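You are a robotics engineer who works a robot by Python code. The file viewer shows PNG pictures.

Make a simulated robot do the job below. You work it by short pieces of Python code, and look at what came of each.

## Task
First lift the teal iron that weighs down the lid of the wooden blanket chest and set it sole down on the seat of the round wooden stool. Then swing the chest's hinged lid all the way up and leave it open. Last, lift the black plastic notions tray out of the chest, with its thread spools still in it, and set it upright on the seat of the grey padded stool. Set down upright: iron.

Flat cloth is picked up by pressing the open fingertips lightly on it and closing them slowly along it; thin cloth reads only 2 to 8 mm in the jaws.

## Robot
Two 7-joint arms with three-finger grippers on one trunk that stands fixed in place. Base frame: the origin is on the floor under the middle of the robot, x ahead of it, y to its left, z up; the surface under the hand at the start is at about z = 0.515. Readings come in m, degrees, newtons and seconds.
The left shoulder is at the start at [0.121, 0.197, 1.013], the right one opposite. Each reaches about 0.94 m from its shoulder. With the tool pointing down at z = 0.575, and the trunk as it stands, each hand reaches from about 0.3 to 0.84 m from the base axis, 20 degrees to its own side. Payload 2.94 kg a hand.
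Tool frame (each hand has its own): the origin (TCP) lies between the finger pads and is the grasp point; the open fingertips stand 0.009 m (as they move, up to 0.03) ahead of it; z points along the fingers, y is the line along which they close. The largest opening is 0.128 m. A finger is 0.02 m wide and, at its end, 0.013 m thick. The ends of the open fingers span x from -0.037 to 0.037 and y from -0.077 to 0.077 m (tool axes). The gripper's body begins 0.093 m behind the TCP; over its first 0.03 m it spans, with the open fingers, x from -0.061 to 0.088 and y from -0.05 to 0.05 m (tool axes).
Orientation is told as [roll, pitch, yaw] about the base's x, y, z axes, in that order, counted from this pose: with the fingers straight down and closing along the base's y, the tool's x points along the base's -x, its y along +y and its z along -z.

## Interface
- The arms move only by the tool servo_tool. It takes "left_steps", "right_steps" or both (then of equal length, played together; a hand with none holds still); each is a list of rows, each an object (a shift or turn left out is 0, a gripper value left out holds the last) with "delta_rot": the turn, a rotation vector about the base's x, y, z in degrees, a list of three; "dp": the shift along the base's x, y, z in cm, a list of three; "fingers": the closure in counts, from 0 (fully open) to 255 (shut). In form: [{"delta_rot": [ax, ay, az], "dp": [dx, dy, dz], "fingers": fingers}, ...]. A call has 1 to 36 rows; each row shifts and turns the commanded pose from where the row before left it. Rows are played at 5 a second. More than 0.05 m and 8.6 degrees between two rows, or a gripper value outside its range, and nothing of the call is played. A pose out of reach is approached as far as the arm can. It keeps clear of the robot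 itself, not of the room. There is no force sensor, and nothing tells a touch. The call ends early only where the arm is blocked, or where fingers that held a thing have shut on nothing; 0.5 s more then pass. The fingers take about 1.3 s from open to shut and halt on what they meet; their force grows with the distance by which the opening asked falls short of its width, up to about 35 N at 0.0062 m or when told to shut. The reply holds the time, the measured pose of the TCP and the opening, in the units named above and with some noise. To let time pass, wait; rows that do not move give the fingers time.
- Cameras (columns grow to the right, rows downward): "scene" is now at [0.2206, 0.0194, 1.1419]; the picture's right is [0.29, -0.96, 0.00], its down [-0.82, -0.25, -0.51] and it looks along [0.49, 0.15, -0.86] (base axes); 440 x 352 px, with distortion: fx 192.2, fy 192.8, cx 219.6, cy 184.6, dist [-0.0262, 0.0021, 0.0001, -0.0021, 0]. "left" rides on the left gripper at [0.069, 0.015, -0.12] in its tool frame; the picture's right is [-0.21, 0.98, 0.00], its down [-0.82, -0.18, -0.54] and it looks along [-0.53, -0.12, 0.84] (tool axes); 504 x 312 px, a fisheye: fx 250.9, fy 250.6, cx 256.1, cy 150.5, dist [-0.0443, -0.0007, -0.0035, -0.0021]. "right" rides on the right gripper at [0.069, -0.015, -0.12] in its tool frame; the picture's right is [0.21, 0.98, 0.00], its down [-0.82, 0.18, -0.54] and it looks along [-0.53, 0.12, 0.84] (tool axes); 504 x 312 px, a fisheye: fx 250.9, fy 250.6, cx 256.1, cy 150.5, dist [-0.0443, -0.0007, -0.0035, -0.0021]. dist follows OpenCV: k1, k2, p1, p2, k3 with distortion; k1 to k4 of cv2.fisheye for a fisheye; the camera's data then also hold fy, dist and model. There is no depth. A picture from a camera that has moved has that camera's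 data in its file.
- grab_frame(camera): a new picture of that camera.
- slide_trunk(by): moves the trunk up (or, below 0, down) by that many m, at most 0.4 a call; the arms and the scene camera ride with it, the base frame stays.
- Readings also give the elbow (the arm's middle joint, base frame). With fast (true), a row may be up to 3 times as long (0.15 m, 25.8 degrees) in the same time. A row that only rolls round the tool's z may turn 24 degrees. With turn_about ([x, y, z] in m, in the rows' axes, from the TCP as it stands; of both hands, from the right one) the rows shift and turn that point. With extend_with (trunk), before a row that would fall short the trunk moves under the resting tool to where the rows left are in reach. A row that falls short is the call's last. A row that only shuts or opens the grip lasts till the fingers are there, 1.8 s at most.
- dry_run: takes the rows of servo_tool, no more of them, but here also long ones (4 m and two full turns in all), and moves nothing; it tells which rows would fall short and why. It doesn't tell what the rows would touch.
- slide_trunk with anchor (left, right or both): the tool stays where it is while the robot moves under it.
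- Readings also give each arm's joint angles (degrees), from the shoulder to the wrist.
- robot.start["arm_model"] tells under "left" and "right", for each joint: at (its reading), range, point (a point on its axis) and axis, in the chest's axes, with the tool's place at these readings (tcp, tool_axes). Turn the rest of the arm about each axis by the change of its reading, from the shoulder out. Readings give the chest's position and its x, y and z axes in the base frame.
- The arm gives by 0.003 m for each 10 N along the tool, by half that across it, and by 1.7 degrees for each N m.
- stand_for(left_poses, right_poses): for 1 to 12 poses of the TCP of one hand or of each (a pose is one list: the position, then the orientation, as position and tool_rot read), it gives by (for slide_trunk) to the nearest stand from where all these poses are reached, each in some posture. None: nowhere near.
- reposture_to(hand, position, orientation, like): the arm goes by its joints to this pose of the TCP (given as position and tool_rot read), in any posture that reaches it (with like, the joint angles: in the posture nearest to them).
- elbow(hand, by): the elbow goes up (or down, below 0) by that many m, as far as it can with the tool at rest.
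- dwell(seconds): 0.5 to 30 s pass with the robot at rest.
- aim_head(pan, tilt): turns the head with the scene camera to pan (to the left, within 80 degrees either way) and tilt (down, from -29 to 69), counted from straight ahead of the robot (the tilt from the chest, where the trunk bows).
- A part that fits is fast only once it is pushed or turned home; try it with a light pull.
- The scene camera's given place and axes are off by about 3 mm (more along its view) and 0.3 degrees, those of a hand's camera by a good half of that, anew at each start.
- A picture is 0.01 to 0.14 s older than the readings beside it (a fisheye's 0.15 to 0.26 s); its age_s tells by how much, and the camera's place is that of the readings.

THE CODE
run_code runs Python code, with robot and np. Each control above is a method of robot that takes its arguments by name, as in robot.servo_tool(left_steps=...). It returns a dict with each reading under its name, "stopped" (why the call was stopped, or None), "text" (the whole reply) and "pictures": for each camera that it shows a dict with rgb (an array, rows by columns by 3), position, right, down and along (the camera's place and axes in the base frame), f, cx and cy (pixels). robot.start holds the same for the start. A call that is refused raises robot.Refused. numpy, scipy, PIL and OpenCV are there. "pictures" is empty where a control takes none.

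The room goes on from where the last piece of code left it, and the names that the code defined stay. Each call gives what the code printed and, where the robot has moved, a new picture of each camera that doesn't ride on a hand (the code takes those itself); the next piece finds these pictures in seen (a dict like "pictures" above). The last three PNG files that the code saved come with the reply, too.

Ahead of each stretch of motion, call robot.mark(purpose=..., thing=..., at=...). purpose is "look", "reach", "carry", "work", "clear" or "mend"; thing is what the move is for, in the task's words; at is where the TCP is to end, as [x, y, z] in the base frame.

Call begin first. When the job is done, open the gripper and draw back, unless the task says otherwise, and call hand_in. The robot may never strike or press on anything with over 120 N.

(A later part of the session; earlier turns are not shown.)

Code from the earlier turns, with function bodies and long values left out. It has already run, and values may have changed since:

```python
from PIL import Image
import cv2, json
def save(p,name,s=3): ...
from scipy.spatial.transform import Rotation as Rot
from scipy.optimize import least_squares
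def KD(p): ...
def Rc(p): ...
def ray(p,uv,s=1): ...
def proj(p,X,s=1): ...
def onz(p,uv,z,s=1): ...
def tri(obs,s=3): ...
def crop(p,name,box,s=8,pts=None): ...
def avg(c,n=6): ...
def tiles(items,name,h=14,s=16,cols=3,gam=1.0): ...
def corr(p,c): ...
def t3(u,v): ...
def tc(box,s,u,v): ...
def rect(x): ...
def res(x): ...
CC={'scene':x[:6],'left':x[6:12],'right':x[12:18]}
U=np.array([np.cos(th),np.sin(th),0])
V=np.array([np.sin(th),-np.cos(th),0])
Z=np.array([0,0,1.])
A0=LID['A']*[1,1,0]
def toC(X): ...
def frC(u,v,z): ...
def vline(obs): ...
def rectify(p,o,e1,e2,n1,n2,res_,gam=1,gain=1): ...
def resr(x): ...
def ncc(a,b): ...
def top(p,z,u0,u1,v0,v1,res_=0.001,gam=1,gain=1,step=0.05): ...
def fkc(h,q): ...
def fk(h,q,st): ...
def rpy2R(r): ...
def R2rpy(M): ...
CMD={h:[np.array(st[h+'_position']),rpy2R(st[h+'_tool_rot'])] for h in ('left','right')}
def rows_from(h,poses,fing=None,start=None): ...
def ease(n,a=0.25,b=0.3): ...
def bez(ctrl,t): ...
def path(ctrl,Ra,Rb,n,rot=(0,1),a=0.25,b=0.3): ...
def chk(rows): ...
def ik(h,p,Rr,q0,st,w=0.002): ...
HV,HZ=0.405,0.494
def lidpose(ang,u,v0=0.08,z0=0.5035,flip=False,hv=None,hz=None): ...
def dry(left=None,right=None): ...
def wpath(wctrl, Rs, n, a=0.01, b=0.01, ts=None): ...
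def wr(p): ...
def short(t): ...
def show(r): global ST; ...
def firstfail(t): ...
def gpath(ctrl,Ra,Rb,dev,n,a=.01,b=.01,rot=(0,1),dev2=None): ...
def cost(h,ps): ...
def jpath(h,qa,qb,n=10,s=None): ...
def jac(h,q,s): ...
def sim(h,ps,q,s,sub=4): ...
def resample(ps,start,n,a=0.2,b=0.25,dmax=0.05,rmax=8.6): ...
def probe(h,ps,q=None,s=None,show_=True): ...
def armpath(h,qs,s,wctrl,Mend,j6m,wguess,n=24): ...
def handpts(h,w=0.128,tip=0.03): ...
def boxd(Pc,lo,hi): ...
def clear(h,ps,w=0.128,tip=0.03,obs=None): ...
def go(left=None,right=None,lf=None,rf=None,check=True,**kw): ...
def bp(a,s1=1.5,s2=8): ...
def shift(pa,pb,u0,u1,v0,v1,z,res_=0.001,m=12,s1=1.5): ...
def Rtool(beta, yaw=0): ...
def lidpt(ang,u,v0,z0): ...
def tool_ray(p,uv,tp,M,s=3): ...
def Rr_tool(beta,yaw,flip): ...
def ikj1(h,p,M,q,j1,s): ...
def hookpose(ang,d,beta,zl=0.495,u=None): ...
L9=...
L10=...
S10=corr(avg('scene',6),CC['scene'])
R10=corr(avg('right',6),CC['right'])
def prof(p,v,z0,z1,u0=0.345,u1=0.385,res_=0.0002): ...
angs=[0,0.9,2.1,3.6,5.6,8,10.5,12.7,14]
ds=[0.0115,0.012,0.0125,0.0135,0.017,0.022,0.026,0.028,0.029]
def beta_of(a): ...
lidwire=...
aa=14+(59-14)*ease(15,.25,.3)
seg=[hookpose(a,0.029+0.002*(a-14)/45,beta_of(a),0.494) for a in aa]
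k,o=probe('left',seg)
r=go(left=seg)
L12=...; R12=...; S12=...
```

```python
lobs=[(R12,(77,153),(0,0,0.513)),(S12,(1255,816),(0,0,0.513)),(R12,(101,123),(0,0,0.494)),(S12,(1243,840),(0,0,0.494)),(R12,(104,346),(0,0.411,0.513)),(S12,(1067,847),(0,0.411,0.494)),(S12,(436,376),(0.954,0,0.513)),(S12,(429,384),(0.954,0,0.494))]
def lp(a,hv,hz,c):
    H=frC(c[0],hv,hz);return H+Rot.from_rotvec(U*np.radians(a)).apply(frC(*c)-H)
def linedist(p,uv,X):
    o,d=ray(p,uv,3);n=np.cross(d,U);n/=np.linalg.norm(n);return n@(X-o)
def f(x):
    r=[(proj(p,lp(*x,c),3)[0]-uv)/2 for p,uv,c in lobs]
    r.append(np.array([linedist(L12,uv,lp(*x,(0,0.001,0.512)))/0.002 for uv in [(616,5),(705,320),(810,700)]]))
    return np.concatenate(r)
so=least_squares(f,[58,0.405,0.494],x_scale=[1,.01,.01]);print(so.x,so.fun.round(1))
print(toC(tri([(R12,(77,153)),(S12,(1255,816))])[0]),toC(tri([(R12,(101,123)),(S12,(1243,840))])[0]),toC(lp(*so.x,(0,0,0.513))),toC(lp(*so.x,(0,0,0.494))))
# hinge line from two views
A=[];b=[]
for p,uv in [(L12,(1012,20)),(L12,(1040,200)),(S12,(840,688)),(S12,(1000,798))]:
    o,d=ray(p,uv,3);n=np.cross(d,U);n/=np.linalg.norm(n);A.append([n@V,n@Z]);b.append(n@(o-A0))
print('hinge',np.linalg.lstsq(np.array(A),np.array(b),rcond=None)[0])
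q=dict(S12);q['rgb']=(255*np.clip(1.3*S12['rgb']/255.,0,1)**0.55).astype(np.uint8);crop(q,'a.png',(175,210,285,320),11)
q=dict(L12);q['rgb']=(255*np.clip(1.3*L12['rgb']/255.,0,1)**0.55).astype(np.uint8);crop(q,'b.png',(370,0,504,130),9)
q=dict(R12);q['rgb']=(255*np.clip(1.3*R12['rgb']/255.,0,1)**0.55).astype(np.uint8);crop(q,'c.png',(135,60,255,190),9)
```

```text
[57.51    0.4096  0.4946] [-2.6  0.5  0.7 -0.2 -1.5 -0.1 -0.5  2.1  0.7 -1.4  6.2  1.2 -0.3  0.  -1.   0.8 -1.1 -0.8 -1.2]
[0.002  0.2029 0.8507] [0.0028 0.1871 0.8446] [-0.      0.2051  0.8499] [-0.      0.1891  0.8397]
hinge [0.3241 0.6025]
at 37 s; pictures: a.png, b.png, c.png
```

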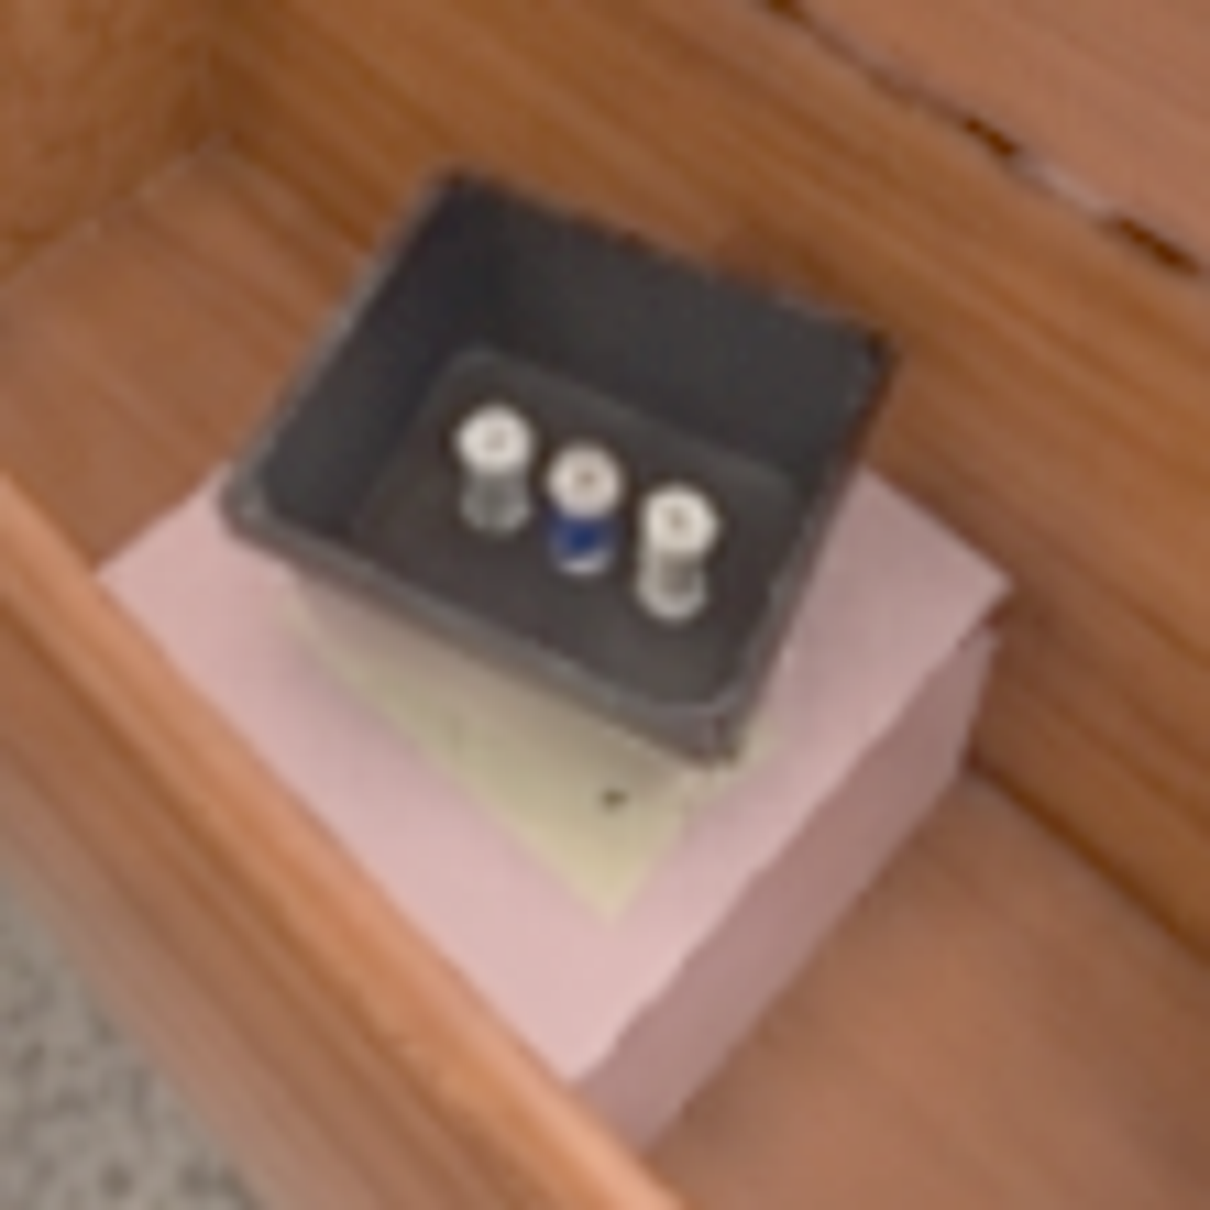

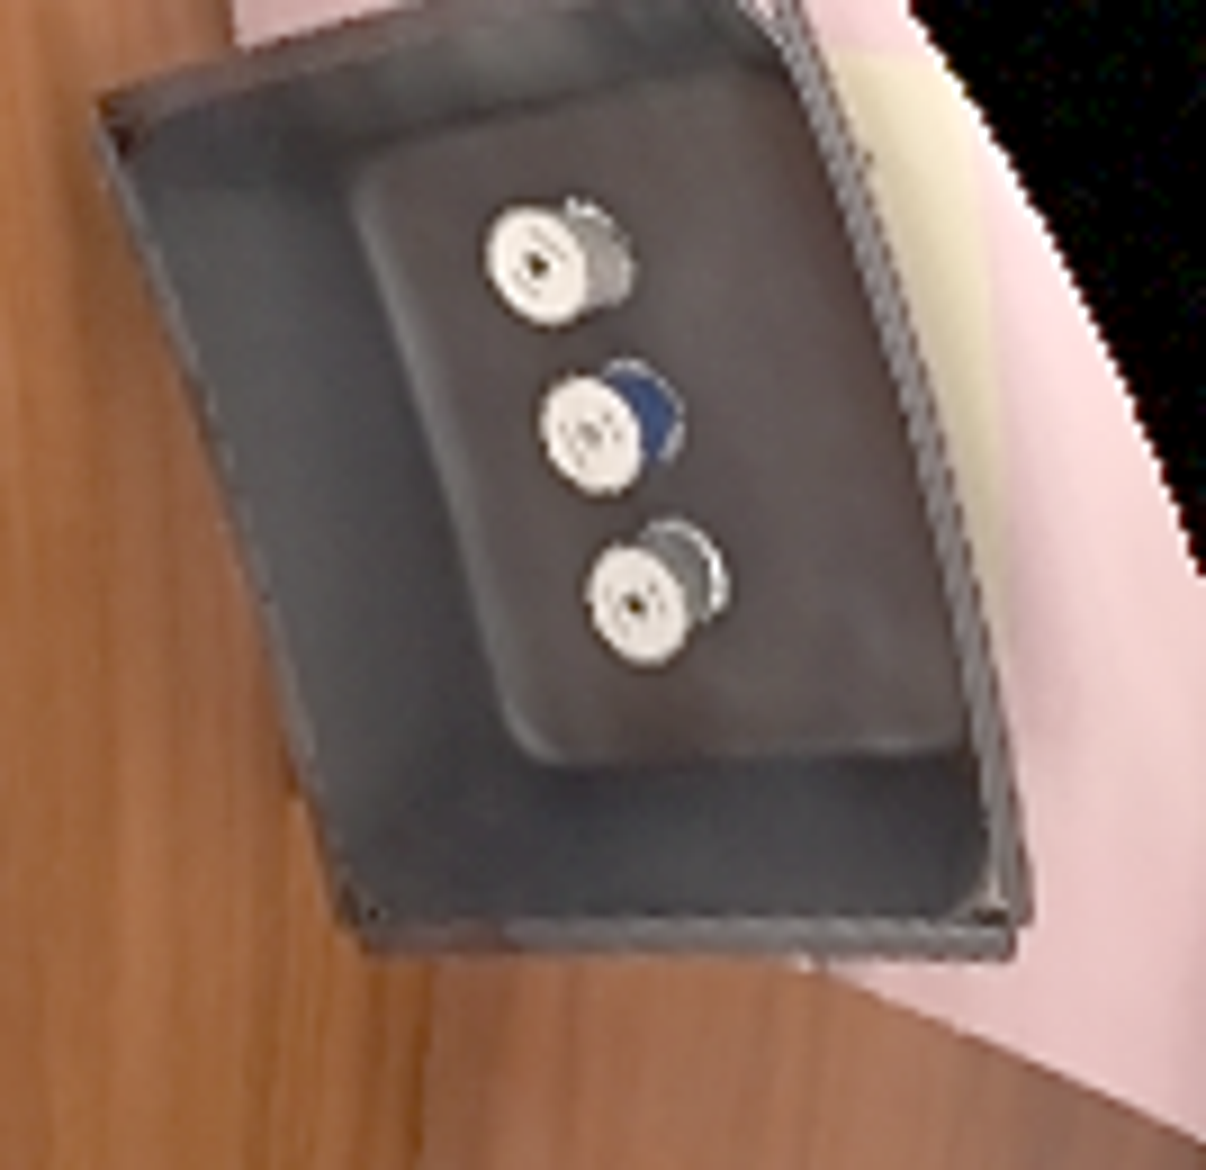

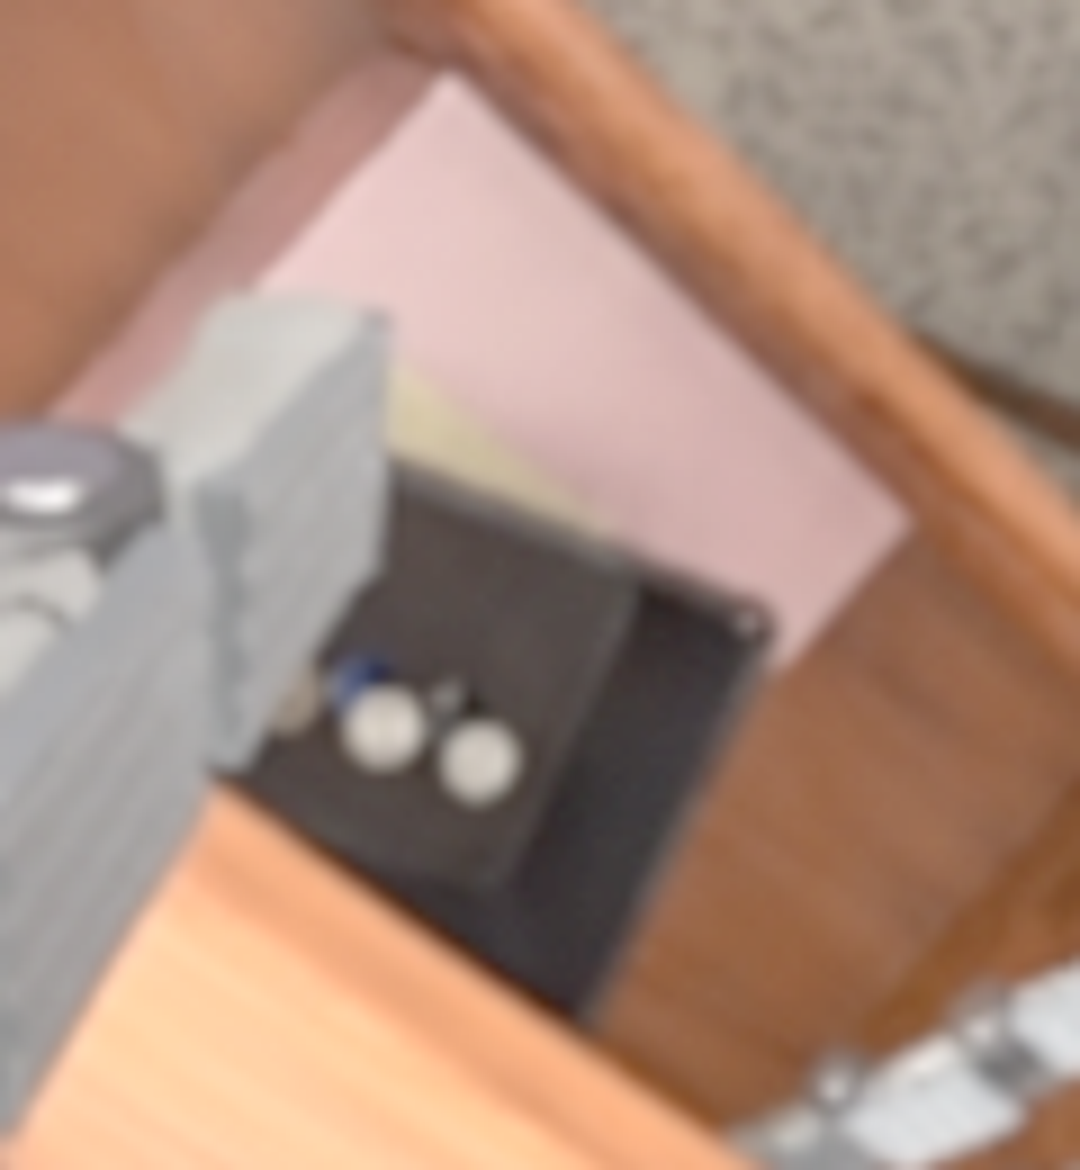

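```python
HVo,HZo=HV,HZ;HV,HZ=0.4096,0.4946;A_now=57.5
qr=np.array(ST['right_joint angles'])
def rpose(a,v0,beta,u,z0=0.5035,yaw=0): return lidpt(a,u,v0,z0),Rr_tool(beta,yaw,True)
for ur in (0.17,0.19):
    preR=rpose(A_now,-0.07,66,ur);grR=rpose(A_now,0.0,66,ur)
    swing=[rpose(a,0.0,66+(a-A_now)*0.62,ur) for a in np.linspace(60,106,12)]
    raw=gpath([CMD['right'][0],(CMD['right'][0]+preR[0])/2+0.01*U,preR[0]],CMD['right'][1],preR[1],[0,0,0],30)
    aps=resample(raw,CMD['right'],21,.15,.2)
    print(ur,chk(rows_from('right',aps)),cost('right',aps));k,o=probe('right',aps+[grR]+swing)
    for i in (4,9,14,20,21,25,29,33): print('  ',i+1,o[i][0].round(0),toC(o[i][2][3]).round(2),toC(o[i][2][5]).round(2))
    for j1 in (162,168):
        qg,e=ikj1('right',*preR,np.array([j1,87,-122,136,-96,79,32.]),j1,ST);print('like',qg.round(0),e)
        o=sim('right',[grR]+swing,qg,ST,2);print([x[0].round(0) for x in o[::4]])
    for t in np.linspace(0,1,6)[1:]:
        p,M,J,pts=jac('right',qr+(qg-qr)*t,ST);print('   ',toC(p).round(3),toC(pts[5]).round(2),toC(pts[3]).round(2))
```

```text
0.17 (np.float64(1.0133001398229617), np.float64(7.529588426396832)) (np.float64(17.564777466708946), np.float64(130.5200362492719))
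FAIL 33 / 34 [136.  80. -97.  62. -73.  91. -35.] [133.  74. -97.  47. -70.  94. -45.] el [ 0.41 -0.42  1.11] tcp [ 0.73 -0.44  0.89] e robot's body
   5 [149.  96. -81. 122. -52.  79. -87.] [-0.19  0.23  1.16] [0.13 0.17 1.24]
   10 [151.  99. -84. 134. -72.  77. -41.] [-0.2   0.22  1.16] [0.11 0.12 1.2 ]
   15 [150.  92. -89. 141. -87.  86.   6.] [-0.16  0.23  1.16] [0.13 0.07 1.16]
   21 [148.  84. -94. 139. -90.  95.  38.] [-0.11  0.24  1.17] [0.17 0.06 1.12]
   22 [ 140.   86.  -99.  137. -101.   89.   35.] [-0.12  0.25  1.14] [0.17 0.1  1.06]
   26 [142.  93. -97. 117. -89.  87.   7.] [-0.17  0.24  1.14] [0.17 0.23 1.12]
   30 [139.  88. -97.  85. -78.  88. -20.] [-0.13  0.25  1.14] [0.17 0.4  1.14]
   34 [130.  60. -97.  14. -69. 100. -62.] [0.03 0.25 1.09] [0.17 0.55 1.12]
like [ 162.   83. -110.  139.  -89.   88.   38.] 5.188156260893094e-13
[array([ 154.,   84., -115.,  137., -100.,   83.,   36.]), array([ 156.,   92., -114.,  116.,  -87.,   82.,    7.]), array([ 151.,   87., -113.,   84.,  -73.,   83.,  -22.]), array([ 131.,   59., -110.,   13.,  -57.,   99.,  -63.])]
like [ 168.   82. -118.  139.  -88.   85.   38.] 4.353363797918289e-11
[array([ 160.,   83., -123.,  136.,  -99.,   80.,   37.]), array([ 162.,   91., -121.,  116.,  -86.,   79.,    7.]), array([ 155.,   86., -120.,   84.,  -71.,   81.,  -22.]), array([ 132.,   58., -115.,   12.,  -52.,   99.,  -64.])]
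    [0.216 0.106 1.012] [0.19 0.16 1.24] [-0.14  0.24  1.18]
    [0.207 0.119 0.972] [0.19 0.14 1.21] [-0.13  0.23  1.19]
    [0.196 0.133 0.942] [0.19 0.11 1.18] [-0.12  0.23  1.2 ]
    [0.183 0.147 0.919] [0.18 0.08 1.15] [-0.12  0.22  1.21]
    [0.17  0.159 0.904] [0.17 0.06 1.12] [-0.11  0.22  1.22]
0.19 (np.float64(0.9862872770252685), np.float64(7.529588399161751)) (np.float64(17.096542545969825), np.float64(130.52003624927193))
FAIL 33 / 34 [136.  77. -97.  59. -72.  91. -35.] [133.  71. -97.  42. -70.  94. -45.] el [ 0.42 -0.4   1.11] tcp [ 0.75 -0.42  0.89] e robot's body
   5 [149.  95. -81. 121. -53.  79. -87.] [-0.18  0.23  1.16] [0.14 0.17 1.25]
   10 [151.  97. -85. 133. -72.  76. -41.] [-0.19  0.23  1.16] [0.12 0.12 1.2 ]
   15 [151.  89. -90. 139. -87.  86.   7.] [-0.15  0.24  1.17] [0.15 0.07 1.16]
   21 [149.  81. -95. 136. -90.  95.  39.] [-0.09  0.24  1.17] [0.19 0.06 1.12]
   22 [ 141.   83.  -99.  134. -100.   89.   36.] [-0.1   0.25  1.14] [0.19 0.1  1.06]
   26 [143.  90. -98. 114. -89.  86.   8.] [-0.15  0.24  1.14] [0.19 0.23 1.12]
   30 [139.  85. -97.  82. -78.  88. -20.] [-0.12  0.25  1.14] [0.19 0.4  1.14]
   34 [131.  66. -96.  30. -68.  97. -53.] [0.08 0.23 1.07] [0.19 0.55 1.12]
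like [ 162.   79. -111.  136.  -88.   87.   39.] 4.714526343086918e-12
[array([ 155.,   81., -116.,  134.,  -99.,   82.,   37.]), array([ 156.,   89., -114.,  114.,  -86.,   81.,    8.]), array([ 150.,   84., -113.,   82.,  -72.,   83.,  -21.]), array([ 131.,   57., -109.,   13.,  -58.,   99.,  -62.])]
like [ 168.   78. -118.  136.  -88.   83.   38.] 2.5929348617719586e-14
[array([ 161.,   79., -123.,  134.,  -98.,   78.,   37.]), array([ 162.,   87., -122.,  114.,  -85.,   78.,    8.]), array([ 155.,   83., -120.,   82.,  -70.,   80.,  -22.]), array([ 132.,   57., -114.,   13.,  -53.,   99.,  -62.])]
    [0.221 0.105 1.013] [0.19 0.16 1.24] [-0.13  0.24  1.18]
    [0.217 0.116 0.973] [0.2  0.13 1.21] [-0.12  0.23  1.19]
    [0.21  0.13  0.942] [0.2  0.11 1.18] [-0.11  0.23  1.2 ]
    [0.2   0.145 0.919] [0.2  0.08 1.15] [-0.1   0.22  1.22]
    [0.19  0.159 0.904] [0.19 0.06 1.12] [-0.09  0.21  1.23]
at 37 s; pictures: scene
```

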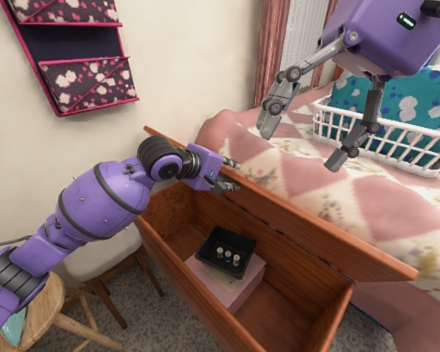

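```python
UR=0.175
preR=rpose(A_now,-0.07,67,UR)
qg,e=ikj1('right',*preR,np.array([165,87,-122,136,-96,79,32.]),164,ST);print(qg)
robot.mark(purpose='reach',thing="chest's hinged lid",at=[float(a) for a in rpose(A_now,0.0,67,UR)[0]])
try:
    r=robot.reposture_to(hand='right',position=[float(a) for a in preR[0]],orientation=[float(a) for a in R2rpy(preR[1])],like=[float(a) for a in qg])
    show(r);CMD['right']=list(preR);print(np.array(r['right_position'])-preR[0],R2rpy(preR[1]))
    R13=corr(avg('right',4),CC['right'])
    crop(R13,'a.png',(0,0,504,312),3,[lidpt(A_now,u,0,z) for u in np.arange(0,0.3,0.02) for z in (0.494,0.513)])
except robot.Refused as e: print('refused',e)
```

```text
[ 164.       82.033  -112.9994  137.5608  -87.8925   86.643    37.3906]
t: 40.7
left_position: [0.7081, -0.0292, 0.8483]
left_tool_rot: [-56.8, 0.1, 45.0]
left_width: 0.0415
left_joint angles: [79.7, 47.7, -28.0, 111.6, 49.3, -62.4, 106.6]
left_elbow: [0.3987, 0.3651, 0.8364]
right_position: [0.4951, -0.1914, 0.9047]
right_tool_rot: [23.2, -0.1, -135.0]
right_width: 0.0997
right_joint angles: [159.3, 82.9, -107.3, 137.8, -88.4, 89.3, 37.5]
right_elbow: [0.3453, -0.4455, 1.1962]
trunk travel left (down, up): [-0.23, 0.317]
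chest position: [0.0881, -0.0003, 1.0291]
chest axes: [[0.7873, -0.0003, -0.6166], [0.0, 1.0, -0.0005], [0.6166, 0.0004, 0.7873]]
head pan, tilt: [0.0, 37.9]
[-0.0008 -0.      0.0008] [  23.        0.     -134.9516]
at 41 s; pictures: scene, a.png
```

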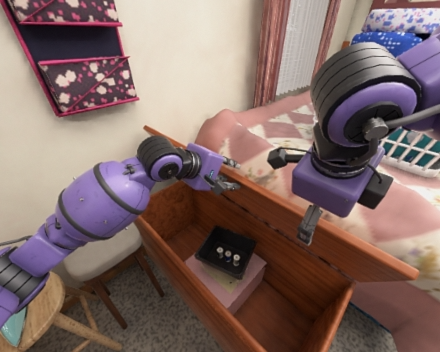

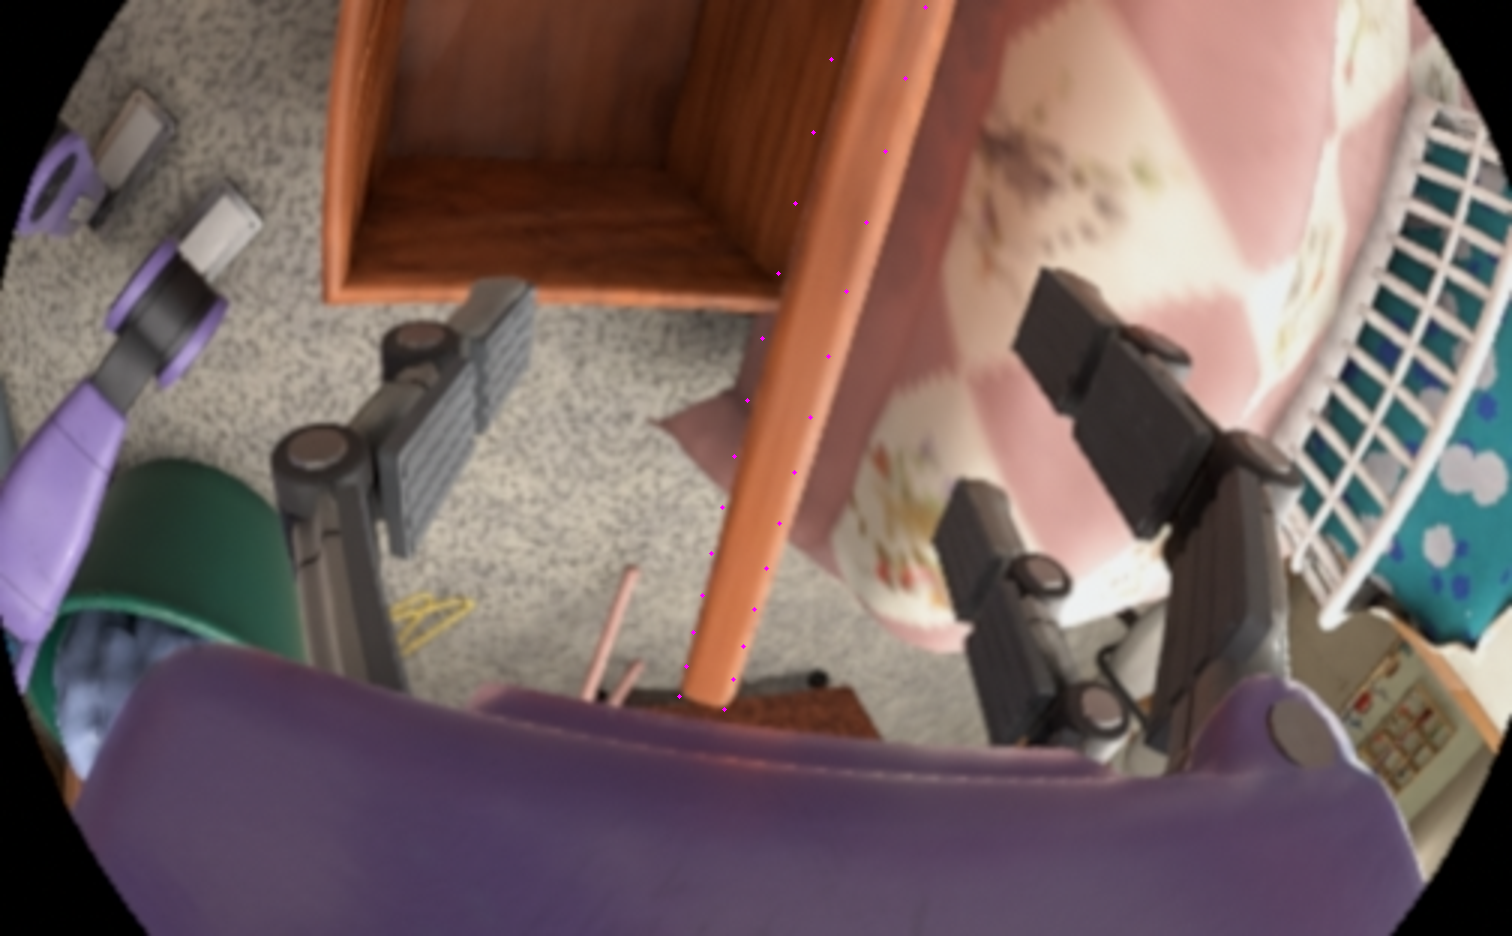

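```python
def rfork(a,beta,d=0.015,off=0.0):
    M=Rr_tool(beta,0,True);return lidpt(a,UR,d,0.5035+off)-M@np.array([0,0,0.015]),M
A_r=58.2
gr=rfork(A_r,66)
ins=path([preR[0],gr[0]],preR[1],gr[1],7,a=.3,b=.5)
def beta_r(a): return 66+(a-A_r)*0.55
swing=[rfork(a,beta_r(a)) for a in np.linspace(60,105,16)]
k,o=probe('right',ins+swing);print([x[0].round(0) for x in o[6::4]])
r=go(right=ins,rf=[90,115,140,160,175,180,180])
if r:
    R14=corr(avg('right',4),CC['right'])
    crop(R14,'a.png',(0,0,504,312),3,[lidpt(A_r,u,0,z) for u in np.arange(0,0.3,0.02) for z in (0.494,0.513)])
```

```text
FAIL 20 / 23 [ 147.   85. -110.   78.  -74.   84.  -25.] [ 145.   82. -110.   71.  -71.   84.  -30.] el [ 0.37 -0.45  1.15] tcp [ 0.71 -0.4   0.9 ] e robot's body
[array([ 152.,   85., -112.,  135.,  -99.,   84.,   35.]), array([ 154.,   91., -111.,  122.,  -92.,   83.,   15.]), array([ 152.,   91., -111.,  103.,  -83.,   83.,   -5.]), array([ 147.,   85., -110.,   78.,  -74.,   84.,  -25.]), array([ 137.,   70., -108.,   40.,  -63.,   90.,  -49.])]
t: 42.4
left_position: [0.7088, -0.0279, 0.8481]
left_tool_rot: [-56.5, 0.1, 44.9]
left_width: 0.0413
left_joint angles: [79.7, 47.8, -28.0, 111.7, 49.6, -62.7, 106.6]
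left_elbow: [0.3982, 0.3675, 0.838]
right_position: [0.5218, -0.2178, 0.8524]
right_tool_rot: [23.8, 0.3, -135.0]
right_width: 0.0381
right_joint angles: [157.8, 83.5, -118.0, 135.9, -98.4, 81.7, 36.0]
right_elbow: [0.3445, -0.4464, 1.1863]
right joints allow a turn about the tool's z of: [20.0, -210.0]
trunk travel left (down, up): [-0.23, 0.317]
chest position: [0.0883, -0.0005, 1.0296]
chest axes: [[0.7873, -0.0002, -0.6166], [0.0, 1.0, -0.0003], [0.6166, 0.0003, 0.7873]]
head pan, tilt: [0.0, 37.9]
stopped in row 7 (right hand): the arm was blocked (arm near the robot's body); the commanded pose is now the measured one
right err mm [-5.   4.5  4. ] deg [ 0.4 -0.1 -0. ] chest coords [0.1746 0.1964 0.8524]
stopped: stopped in row 7 (right hand): the arm was blocked (arm near the robot's body); the commanded pose is now the measured one
at 42 s; pictures: scene, a.png
```

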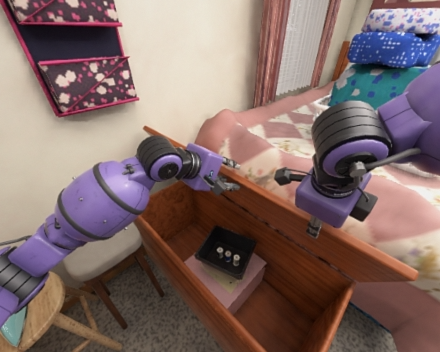

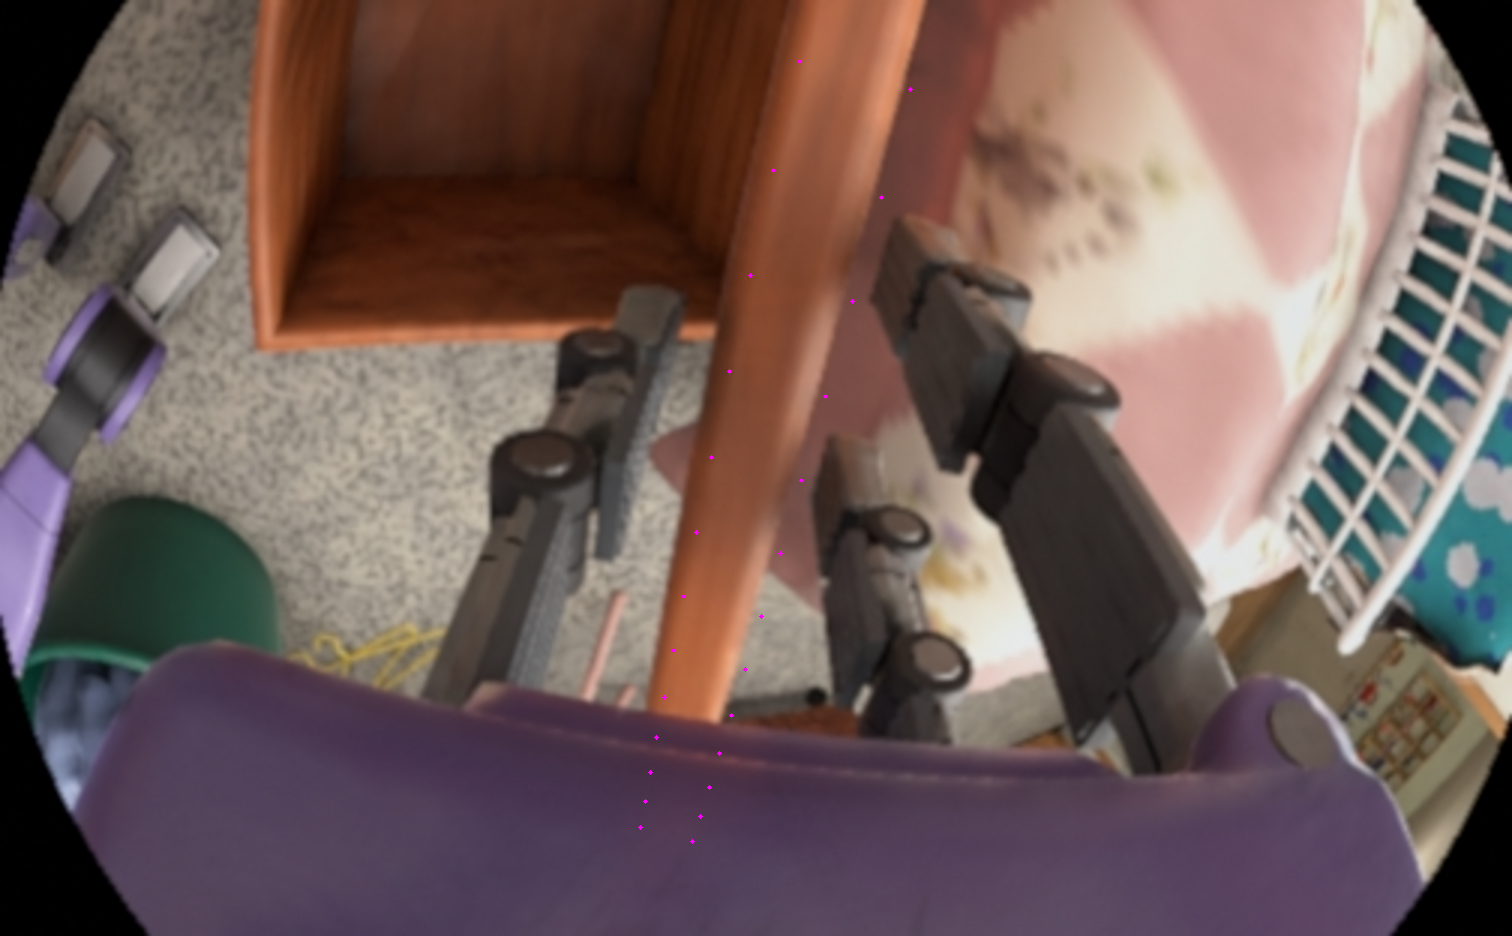

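```python
qr=np.array(ST['right_joint angles'])
def rfork(a,beta,yaw=0,d=0.012,off=0.0):
    M=Rr_tool(beta,yaw,True);return lidpt(a,UR,d,0.5035+off)-M@np.array([0,0,0.015]),M
for kb in (0.25,0.4,0.55):
  for ky in (0,-0.3,-0.5):
    sw=[rfork(a,66+(a-A_r)*kb,ky*(a-A_r)) for a in np.linspace(60,105,16)]
    print(kb,ky,end=' ');k,o=probe('right',sw);print('   ',[int(round(x[0][0])) for x in o],[int(round(x[0][1])) for x in o[::3]])
sbx,lbx,rbx=(175,210),(370,0),(135,60)
T=lambda s=None,l=None,r=None:(lambda o:(toC(o[0]).round(4),o[1].round(4)))(tri(([(S12,tc(sbx,11,*s))] if s else [])+([(L12,tc(lbx,9,*l))] if l else [])+([(R12,tc(rbx,9,*r))] if r else []),1))
print('spool far',T((495,441),(636,604),(479,762)));print('spool mid',T((585,479),(590,434),(383,728)));print('spool near',T((679,520),(537,265)))
print('rim far front',T((212,518),(1035,958),(785,612)));print('rim far back',T((452,165),(352,952)));print('rim near back',T((903,338),(88,98)))
print('pink',T((97,578),None,(912,522)))
```

```text
0.25 0 FAIL 15 / 16 [ 151.   84. -117.   78.  -80.   77.  -24.] [ 148.   82. -117.   72.  -77.   76.  -29.] el [ 0.37 -0.45  1.16] tcp [ 0.74 -0.43  0.9 ] e robot's body
    [158, 159, 159, 160, 160, 159, 159, 159, 158, 157, 156, 154, 153, 151, 148, 146] [85, 89, 91, 89, 86, 79]
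0.25 -0.3 FAIL 16 / 16 [ 149.   90. -116.   78.  -74.   65.  -33.] [ 146.   88. -116.   72.  -70.   64.  -38.] el [ 0.34 -0.47  1.15] tcp [ 0.75 -0.45  0.89] e robot's body
    [158, 159, 159, 160, 160, 160, 159, 159, 158, 157, 156, 155, 153, 151, 149, 146] [85, 92, 95, 96, 93, 88]
0.25 -0.5 FAIL 16 / 16 [ 149.   95. -117.   81.  -69.   58.  -37.] [ 146.   93. -116.   75.  -64.   56.  -43.] el [ 0.31 -0.49  1.14] tcp [ 0.75 -0.45  0.89] e robot's body
    [158, 159, 159, 160, 160, 160, 159, 159, 158, 157, 156, 155, 153, 151, 149, 146] [86, 94, 99, 100, 98, 93]
0.4 0 FAIL 14 / 16 [ 151.   84. -117.   78.  -75.   80.  -26.] [ 149.   81. -116.   71.  -72.   80.  -31.] el [ 0.37 -0.44  1.16] tcp [ 0.72 -0.42  0.9 ] e robot's body
    [158, 159, 159, 159, 159, 159, 159, 158, 157, 156, 155, 153, 151, 149, 146, 143] [85, 90, 91, 89, 84, 75]
0.4 -0.3 FAIL 15 / 16 [ 149.   89. -116.   77.  -69.   70.  -33.] [ 147.   87. -115.   70.  -65.   70.  -39.] el [ 0.34 -0.47  1.15] tcp [ 0.73 -0.43  0.9 ] e robot's body
    [158, 159, 159, 160, 160, 159, 159, 158, 158, 157, 155, 154, 152, 149, 147, 143] [85, 92, 95, 95, 91, 85]
0.4 -0.5 FAIL 15 / 16 [ 149.   94. -116.   80.  -65.   63.  -37.] [ 146.   92. -116.   74.  -60.   63.  -43.] el [ 0.32 -0.49  1.14] tcp [ 0.73 -0.44  0.9 ] e robot's body
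    [158, 159, 159, 160, 160, 159, 159, 159, 158, 157, 155, 154, 152, 149, 146, 143] [86, 94, 98, 99, 96, 90]
0.55 0 FAIL 13 / 16 [ 151.   84. -116.   78.  -72.   82.  -26.] [ 149.   82. -116.   71.  -69.   83.  -31.] el [ 0.37 -0.44  1.16] tcp [ 0.71 -0.4   0.9 ] e robot's body
    [158, 159, 159, 159, 159, 159, 158, 157, 156, 155, 153, 151, 149, 146, 143, 139] [85, 90, 91, 88, 82, 70]
0.55 -0.3 FAIL 14 / 16 [ 150.   89. -115.   77.  -66.   74.  -33.] [ 147.   87. -115.   69.  -61.   74.  -39.] el [ 0.34 -0.47  1.15] tcp [ 0.72 -0.42  0.9 ] e robot's body
    [158, 159, 159, 159, 159, 159, 159, 158, 157, 156, 154, 152, 150, 147, 144, 140] [86, 93, 95, 94, 89, 80]
0.55 -0.5 FAIL 14 / 16 [ 150.   94. -116.   80.  -63.   67.  -36.] [ 147.   91. -115.   73.  -57.   68.  -42.] el [ 0.32 -0.49  1.14] tcp [ 0.72 -0.42  0.9 ] e robot's body
    [158, 159, 159, 160, 159, 159, 159, 158, 157, 156, 154, 152, 150, 147, 144, 140] [86, 94, 98, 98, 94, 86]
spool far (array([0.5259, 0.2475, 0.3112]), array([0.0015, 0.0033, 0.0032]))
spool mid (array([0.4815, 0.2605, 0.3145]), array([0.0017, 0.0033, 0.0035]))
spool near (array([0.4403, 0.2774, 0.3107]), array([0.0014, 0.0014]))
rim far front (array([0.5658, 0.1142, 0.3557]), array([0.0016, 0.0036, 0.0039]))
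rim far back (array([0.6384, 0.3268, 0.3438]), array([0.0009, 0.0009]))
rim near back (array([0.4013, 0.3751, 0.3857]), array([0.001, 0.001]))
pink (array([0.5526, 0.0525, 0.4023]), array([0.0004, 0.0004]))
at 42 s; pictures: scene
```

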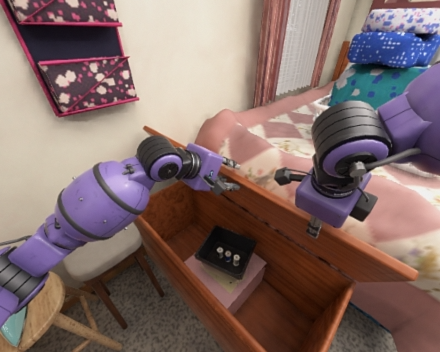

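```python
def rsw(a,d=0.013): return rfork(a,66+(a-A_r)*0.25,-0.25*(a-A_r),d)
def Rtray(beta,yaw): return Rot.from_rotvec(Z*np.radians(yaw)).as_matrix()@Rtool(beta)
aa=[58.6,59.3,59.6,60.0]+list(60+(91-60)*ease(13,.25,.45))
rps=[rsw(a,min(0.013,0.009+0.001*i)) for i,a in enumerate(aa)]
p0,M0=CMD['left'];bz=-M0[:,2]
WL=frC(0.42,0.10,0.71);ML=Rtray(68,17)
lps=[(p0,M0),(p0+0.004*bz,M0),(p0+0.02*bz,M0),(p0+0.042*bz,M0)]+path([p0+0.042*bz,p0+0.10*bz,WL],M0,ML,13,a=.01,b=.4)
print(chk(rows_from('left',lps)),chk(rows_from('right',rps)));k,o=probe('left',lps);print([int(x[0][0]) for x in o]);k,o=probe('right',rps);print([int(x[0][0]) for x in o])
print(np.array([toC(p) for p,_ in lps]).round(3))
hl,hr=handpts('left',0.04),handpts('right',0.04)
print([round(float(toC(hl@a[1].T+a[0])[:,0].min()-toC(hr@b[1].T+b[0])[:,0].max()),3) for a,b in zip(lps,rps)])
```

```text
(np.float64(2.2000000000000024), np.float64(3.75463645766278)) (np.float64(2.5498535619208567), np.float64(1.290019894701215))
ok [ 81.  46. -39. 112.  49. -92. 127.]
[79, 79, 78, 77, 78, 78, 78, 78, 78, 78, 79, 79, 80, 80, 80, 80, 80]
ok [ 156.   94. -117.   97.  -85.   71.  -15.]
[158, 158, 158, 158, 158, 158, 159, 159, 159, 159, 158, 158, 157, 156, 156, 155, 155]
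[[0.44  0.198 0.848]
 [0.44  0.195 0.85 ]
 [0.44  0.181 0.858]
 [0.44  0.162 0.87 ]
 [0.439 0.145 0.874]
 [0.437 0.131 0.862]
 [0.435 0.122 0.846]
 [0.433 0.117 0.828]
 [0.431 0.112 0.81 ]
 [0.429 0.109 0.792]
 [0.427 0.106 0.773]
 [0.425 0.104 0.755]
 [0.423 0.102 0.739]
 [0.422 0.101 0.726]
 [0.421 0.101 0.718]
 [0.42  0.1   0.712]
 [0.42  0.1   0.71 ]]
[0.075, 0.076, 0.076, 0.076, 0.071, 0.066, 0.061, 0.057, 0.054, 0.05, 0.048, 0.045, 0.043, 0.042, 0.041, 0.041, 0.041]
at 42 s; pictures: scene
```

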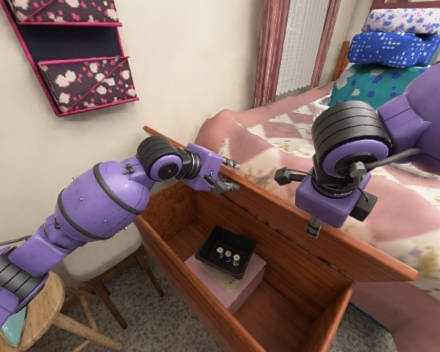

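```python
robot.mark(purpose='work',thing="chest's hinged lid",at=[float(a) for a in rsw(100)[0]])
r=go(left=lps,right=rps)
def lidangle(p,uv,z0=0.5035,s=3):
    from scipy.optimize import brentq
    o,d=ray(p,uv,s);n=np.cross(d,U);n/=np.linalg.norm(n)
    aa=np.linspace(70,120,501);e=np.array([abs(n@(lidpt(a,0,0.001,z0)-o)) for a in aa]);return aa[e.argmin()]
if r:
    R15=corr(avg('right',4),CC['right']);L15=corr(avg('left',6),CC['left']);S15=corr(avg('scene',6),CC['scene'])
    crop(R15,'a.png',(0,0,504,312),3,[lidpt(91,u,0,z) for u in np.arange(0,0.3,0.02) for z in (0.494,0.513)])
    save(L15,'b.png',3);crop(S15,'c.png',(0,0,440,352),3,lidwire(91))
```

```text
t: 44.9
left_position: [0.6418, 0.0256, 0.813]
left_tool_rot: [-40.6, 1.6, 53.0]
left_width: 0.0403
left_joint angles: [78.4, 53.4, -28.7, 121.4, 52.1, -80.5, 119.8]
left_elbow: [0.3869, 0.3966, 0.8515]
right_position: [0.5883, -0.2814, 0.8871]
right_tool_rot: [19.8, 2.8, -134.0]
right_width: 0.0386
right_joint angles: [157.1, 92.7, -115.0, 121.8, -93.8, 79.7, 12.6]
right_elbow: [0.3038, -0.486, 1.1684]
left joints allow a turn about the tool's z of: [100.0, -110.0]
right joints allow a turn about the tool's z of: [40.0, -180.0]
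trunk travel left (down, up): [-0.23, 0.317]
chest position: [0.0881, -0.0005, 1.0294]
chest axes: [[0.7874, -0.0002, -0.6165], [0.0, 1.0, -0.0003], [0.6165, 0.0003, 0.7874]]
head pan, tilt: [0.0, 37.9]
stopped in row 11 (right hand): the arm was blocked; the commanded pose is now the measured one
left err mm [ 14.9   1.6 103. ] deg [-11.3 -14.9  -8.7] chest coords [0.4317 0.1094 0.813 ]
right err mm [-91.5  96.6 -18.2] deg [-6.3  0.7 -1.7] chest coords [0.1766 0.2884 0.8871]
stopped: stopped in row 11 (right hand): the arm was blocked; the commanded pose is now the measured one
at 45 s; pictures: scene, a.png, b.png, c.png
```

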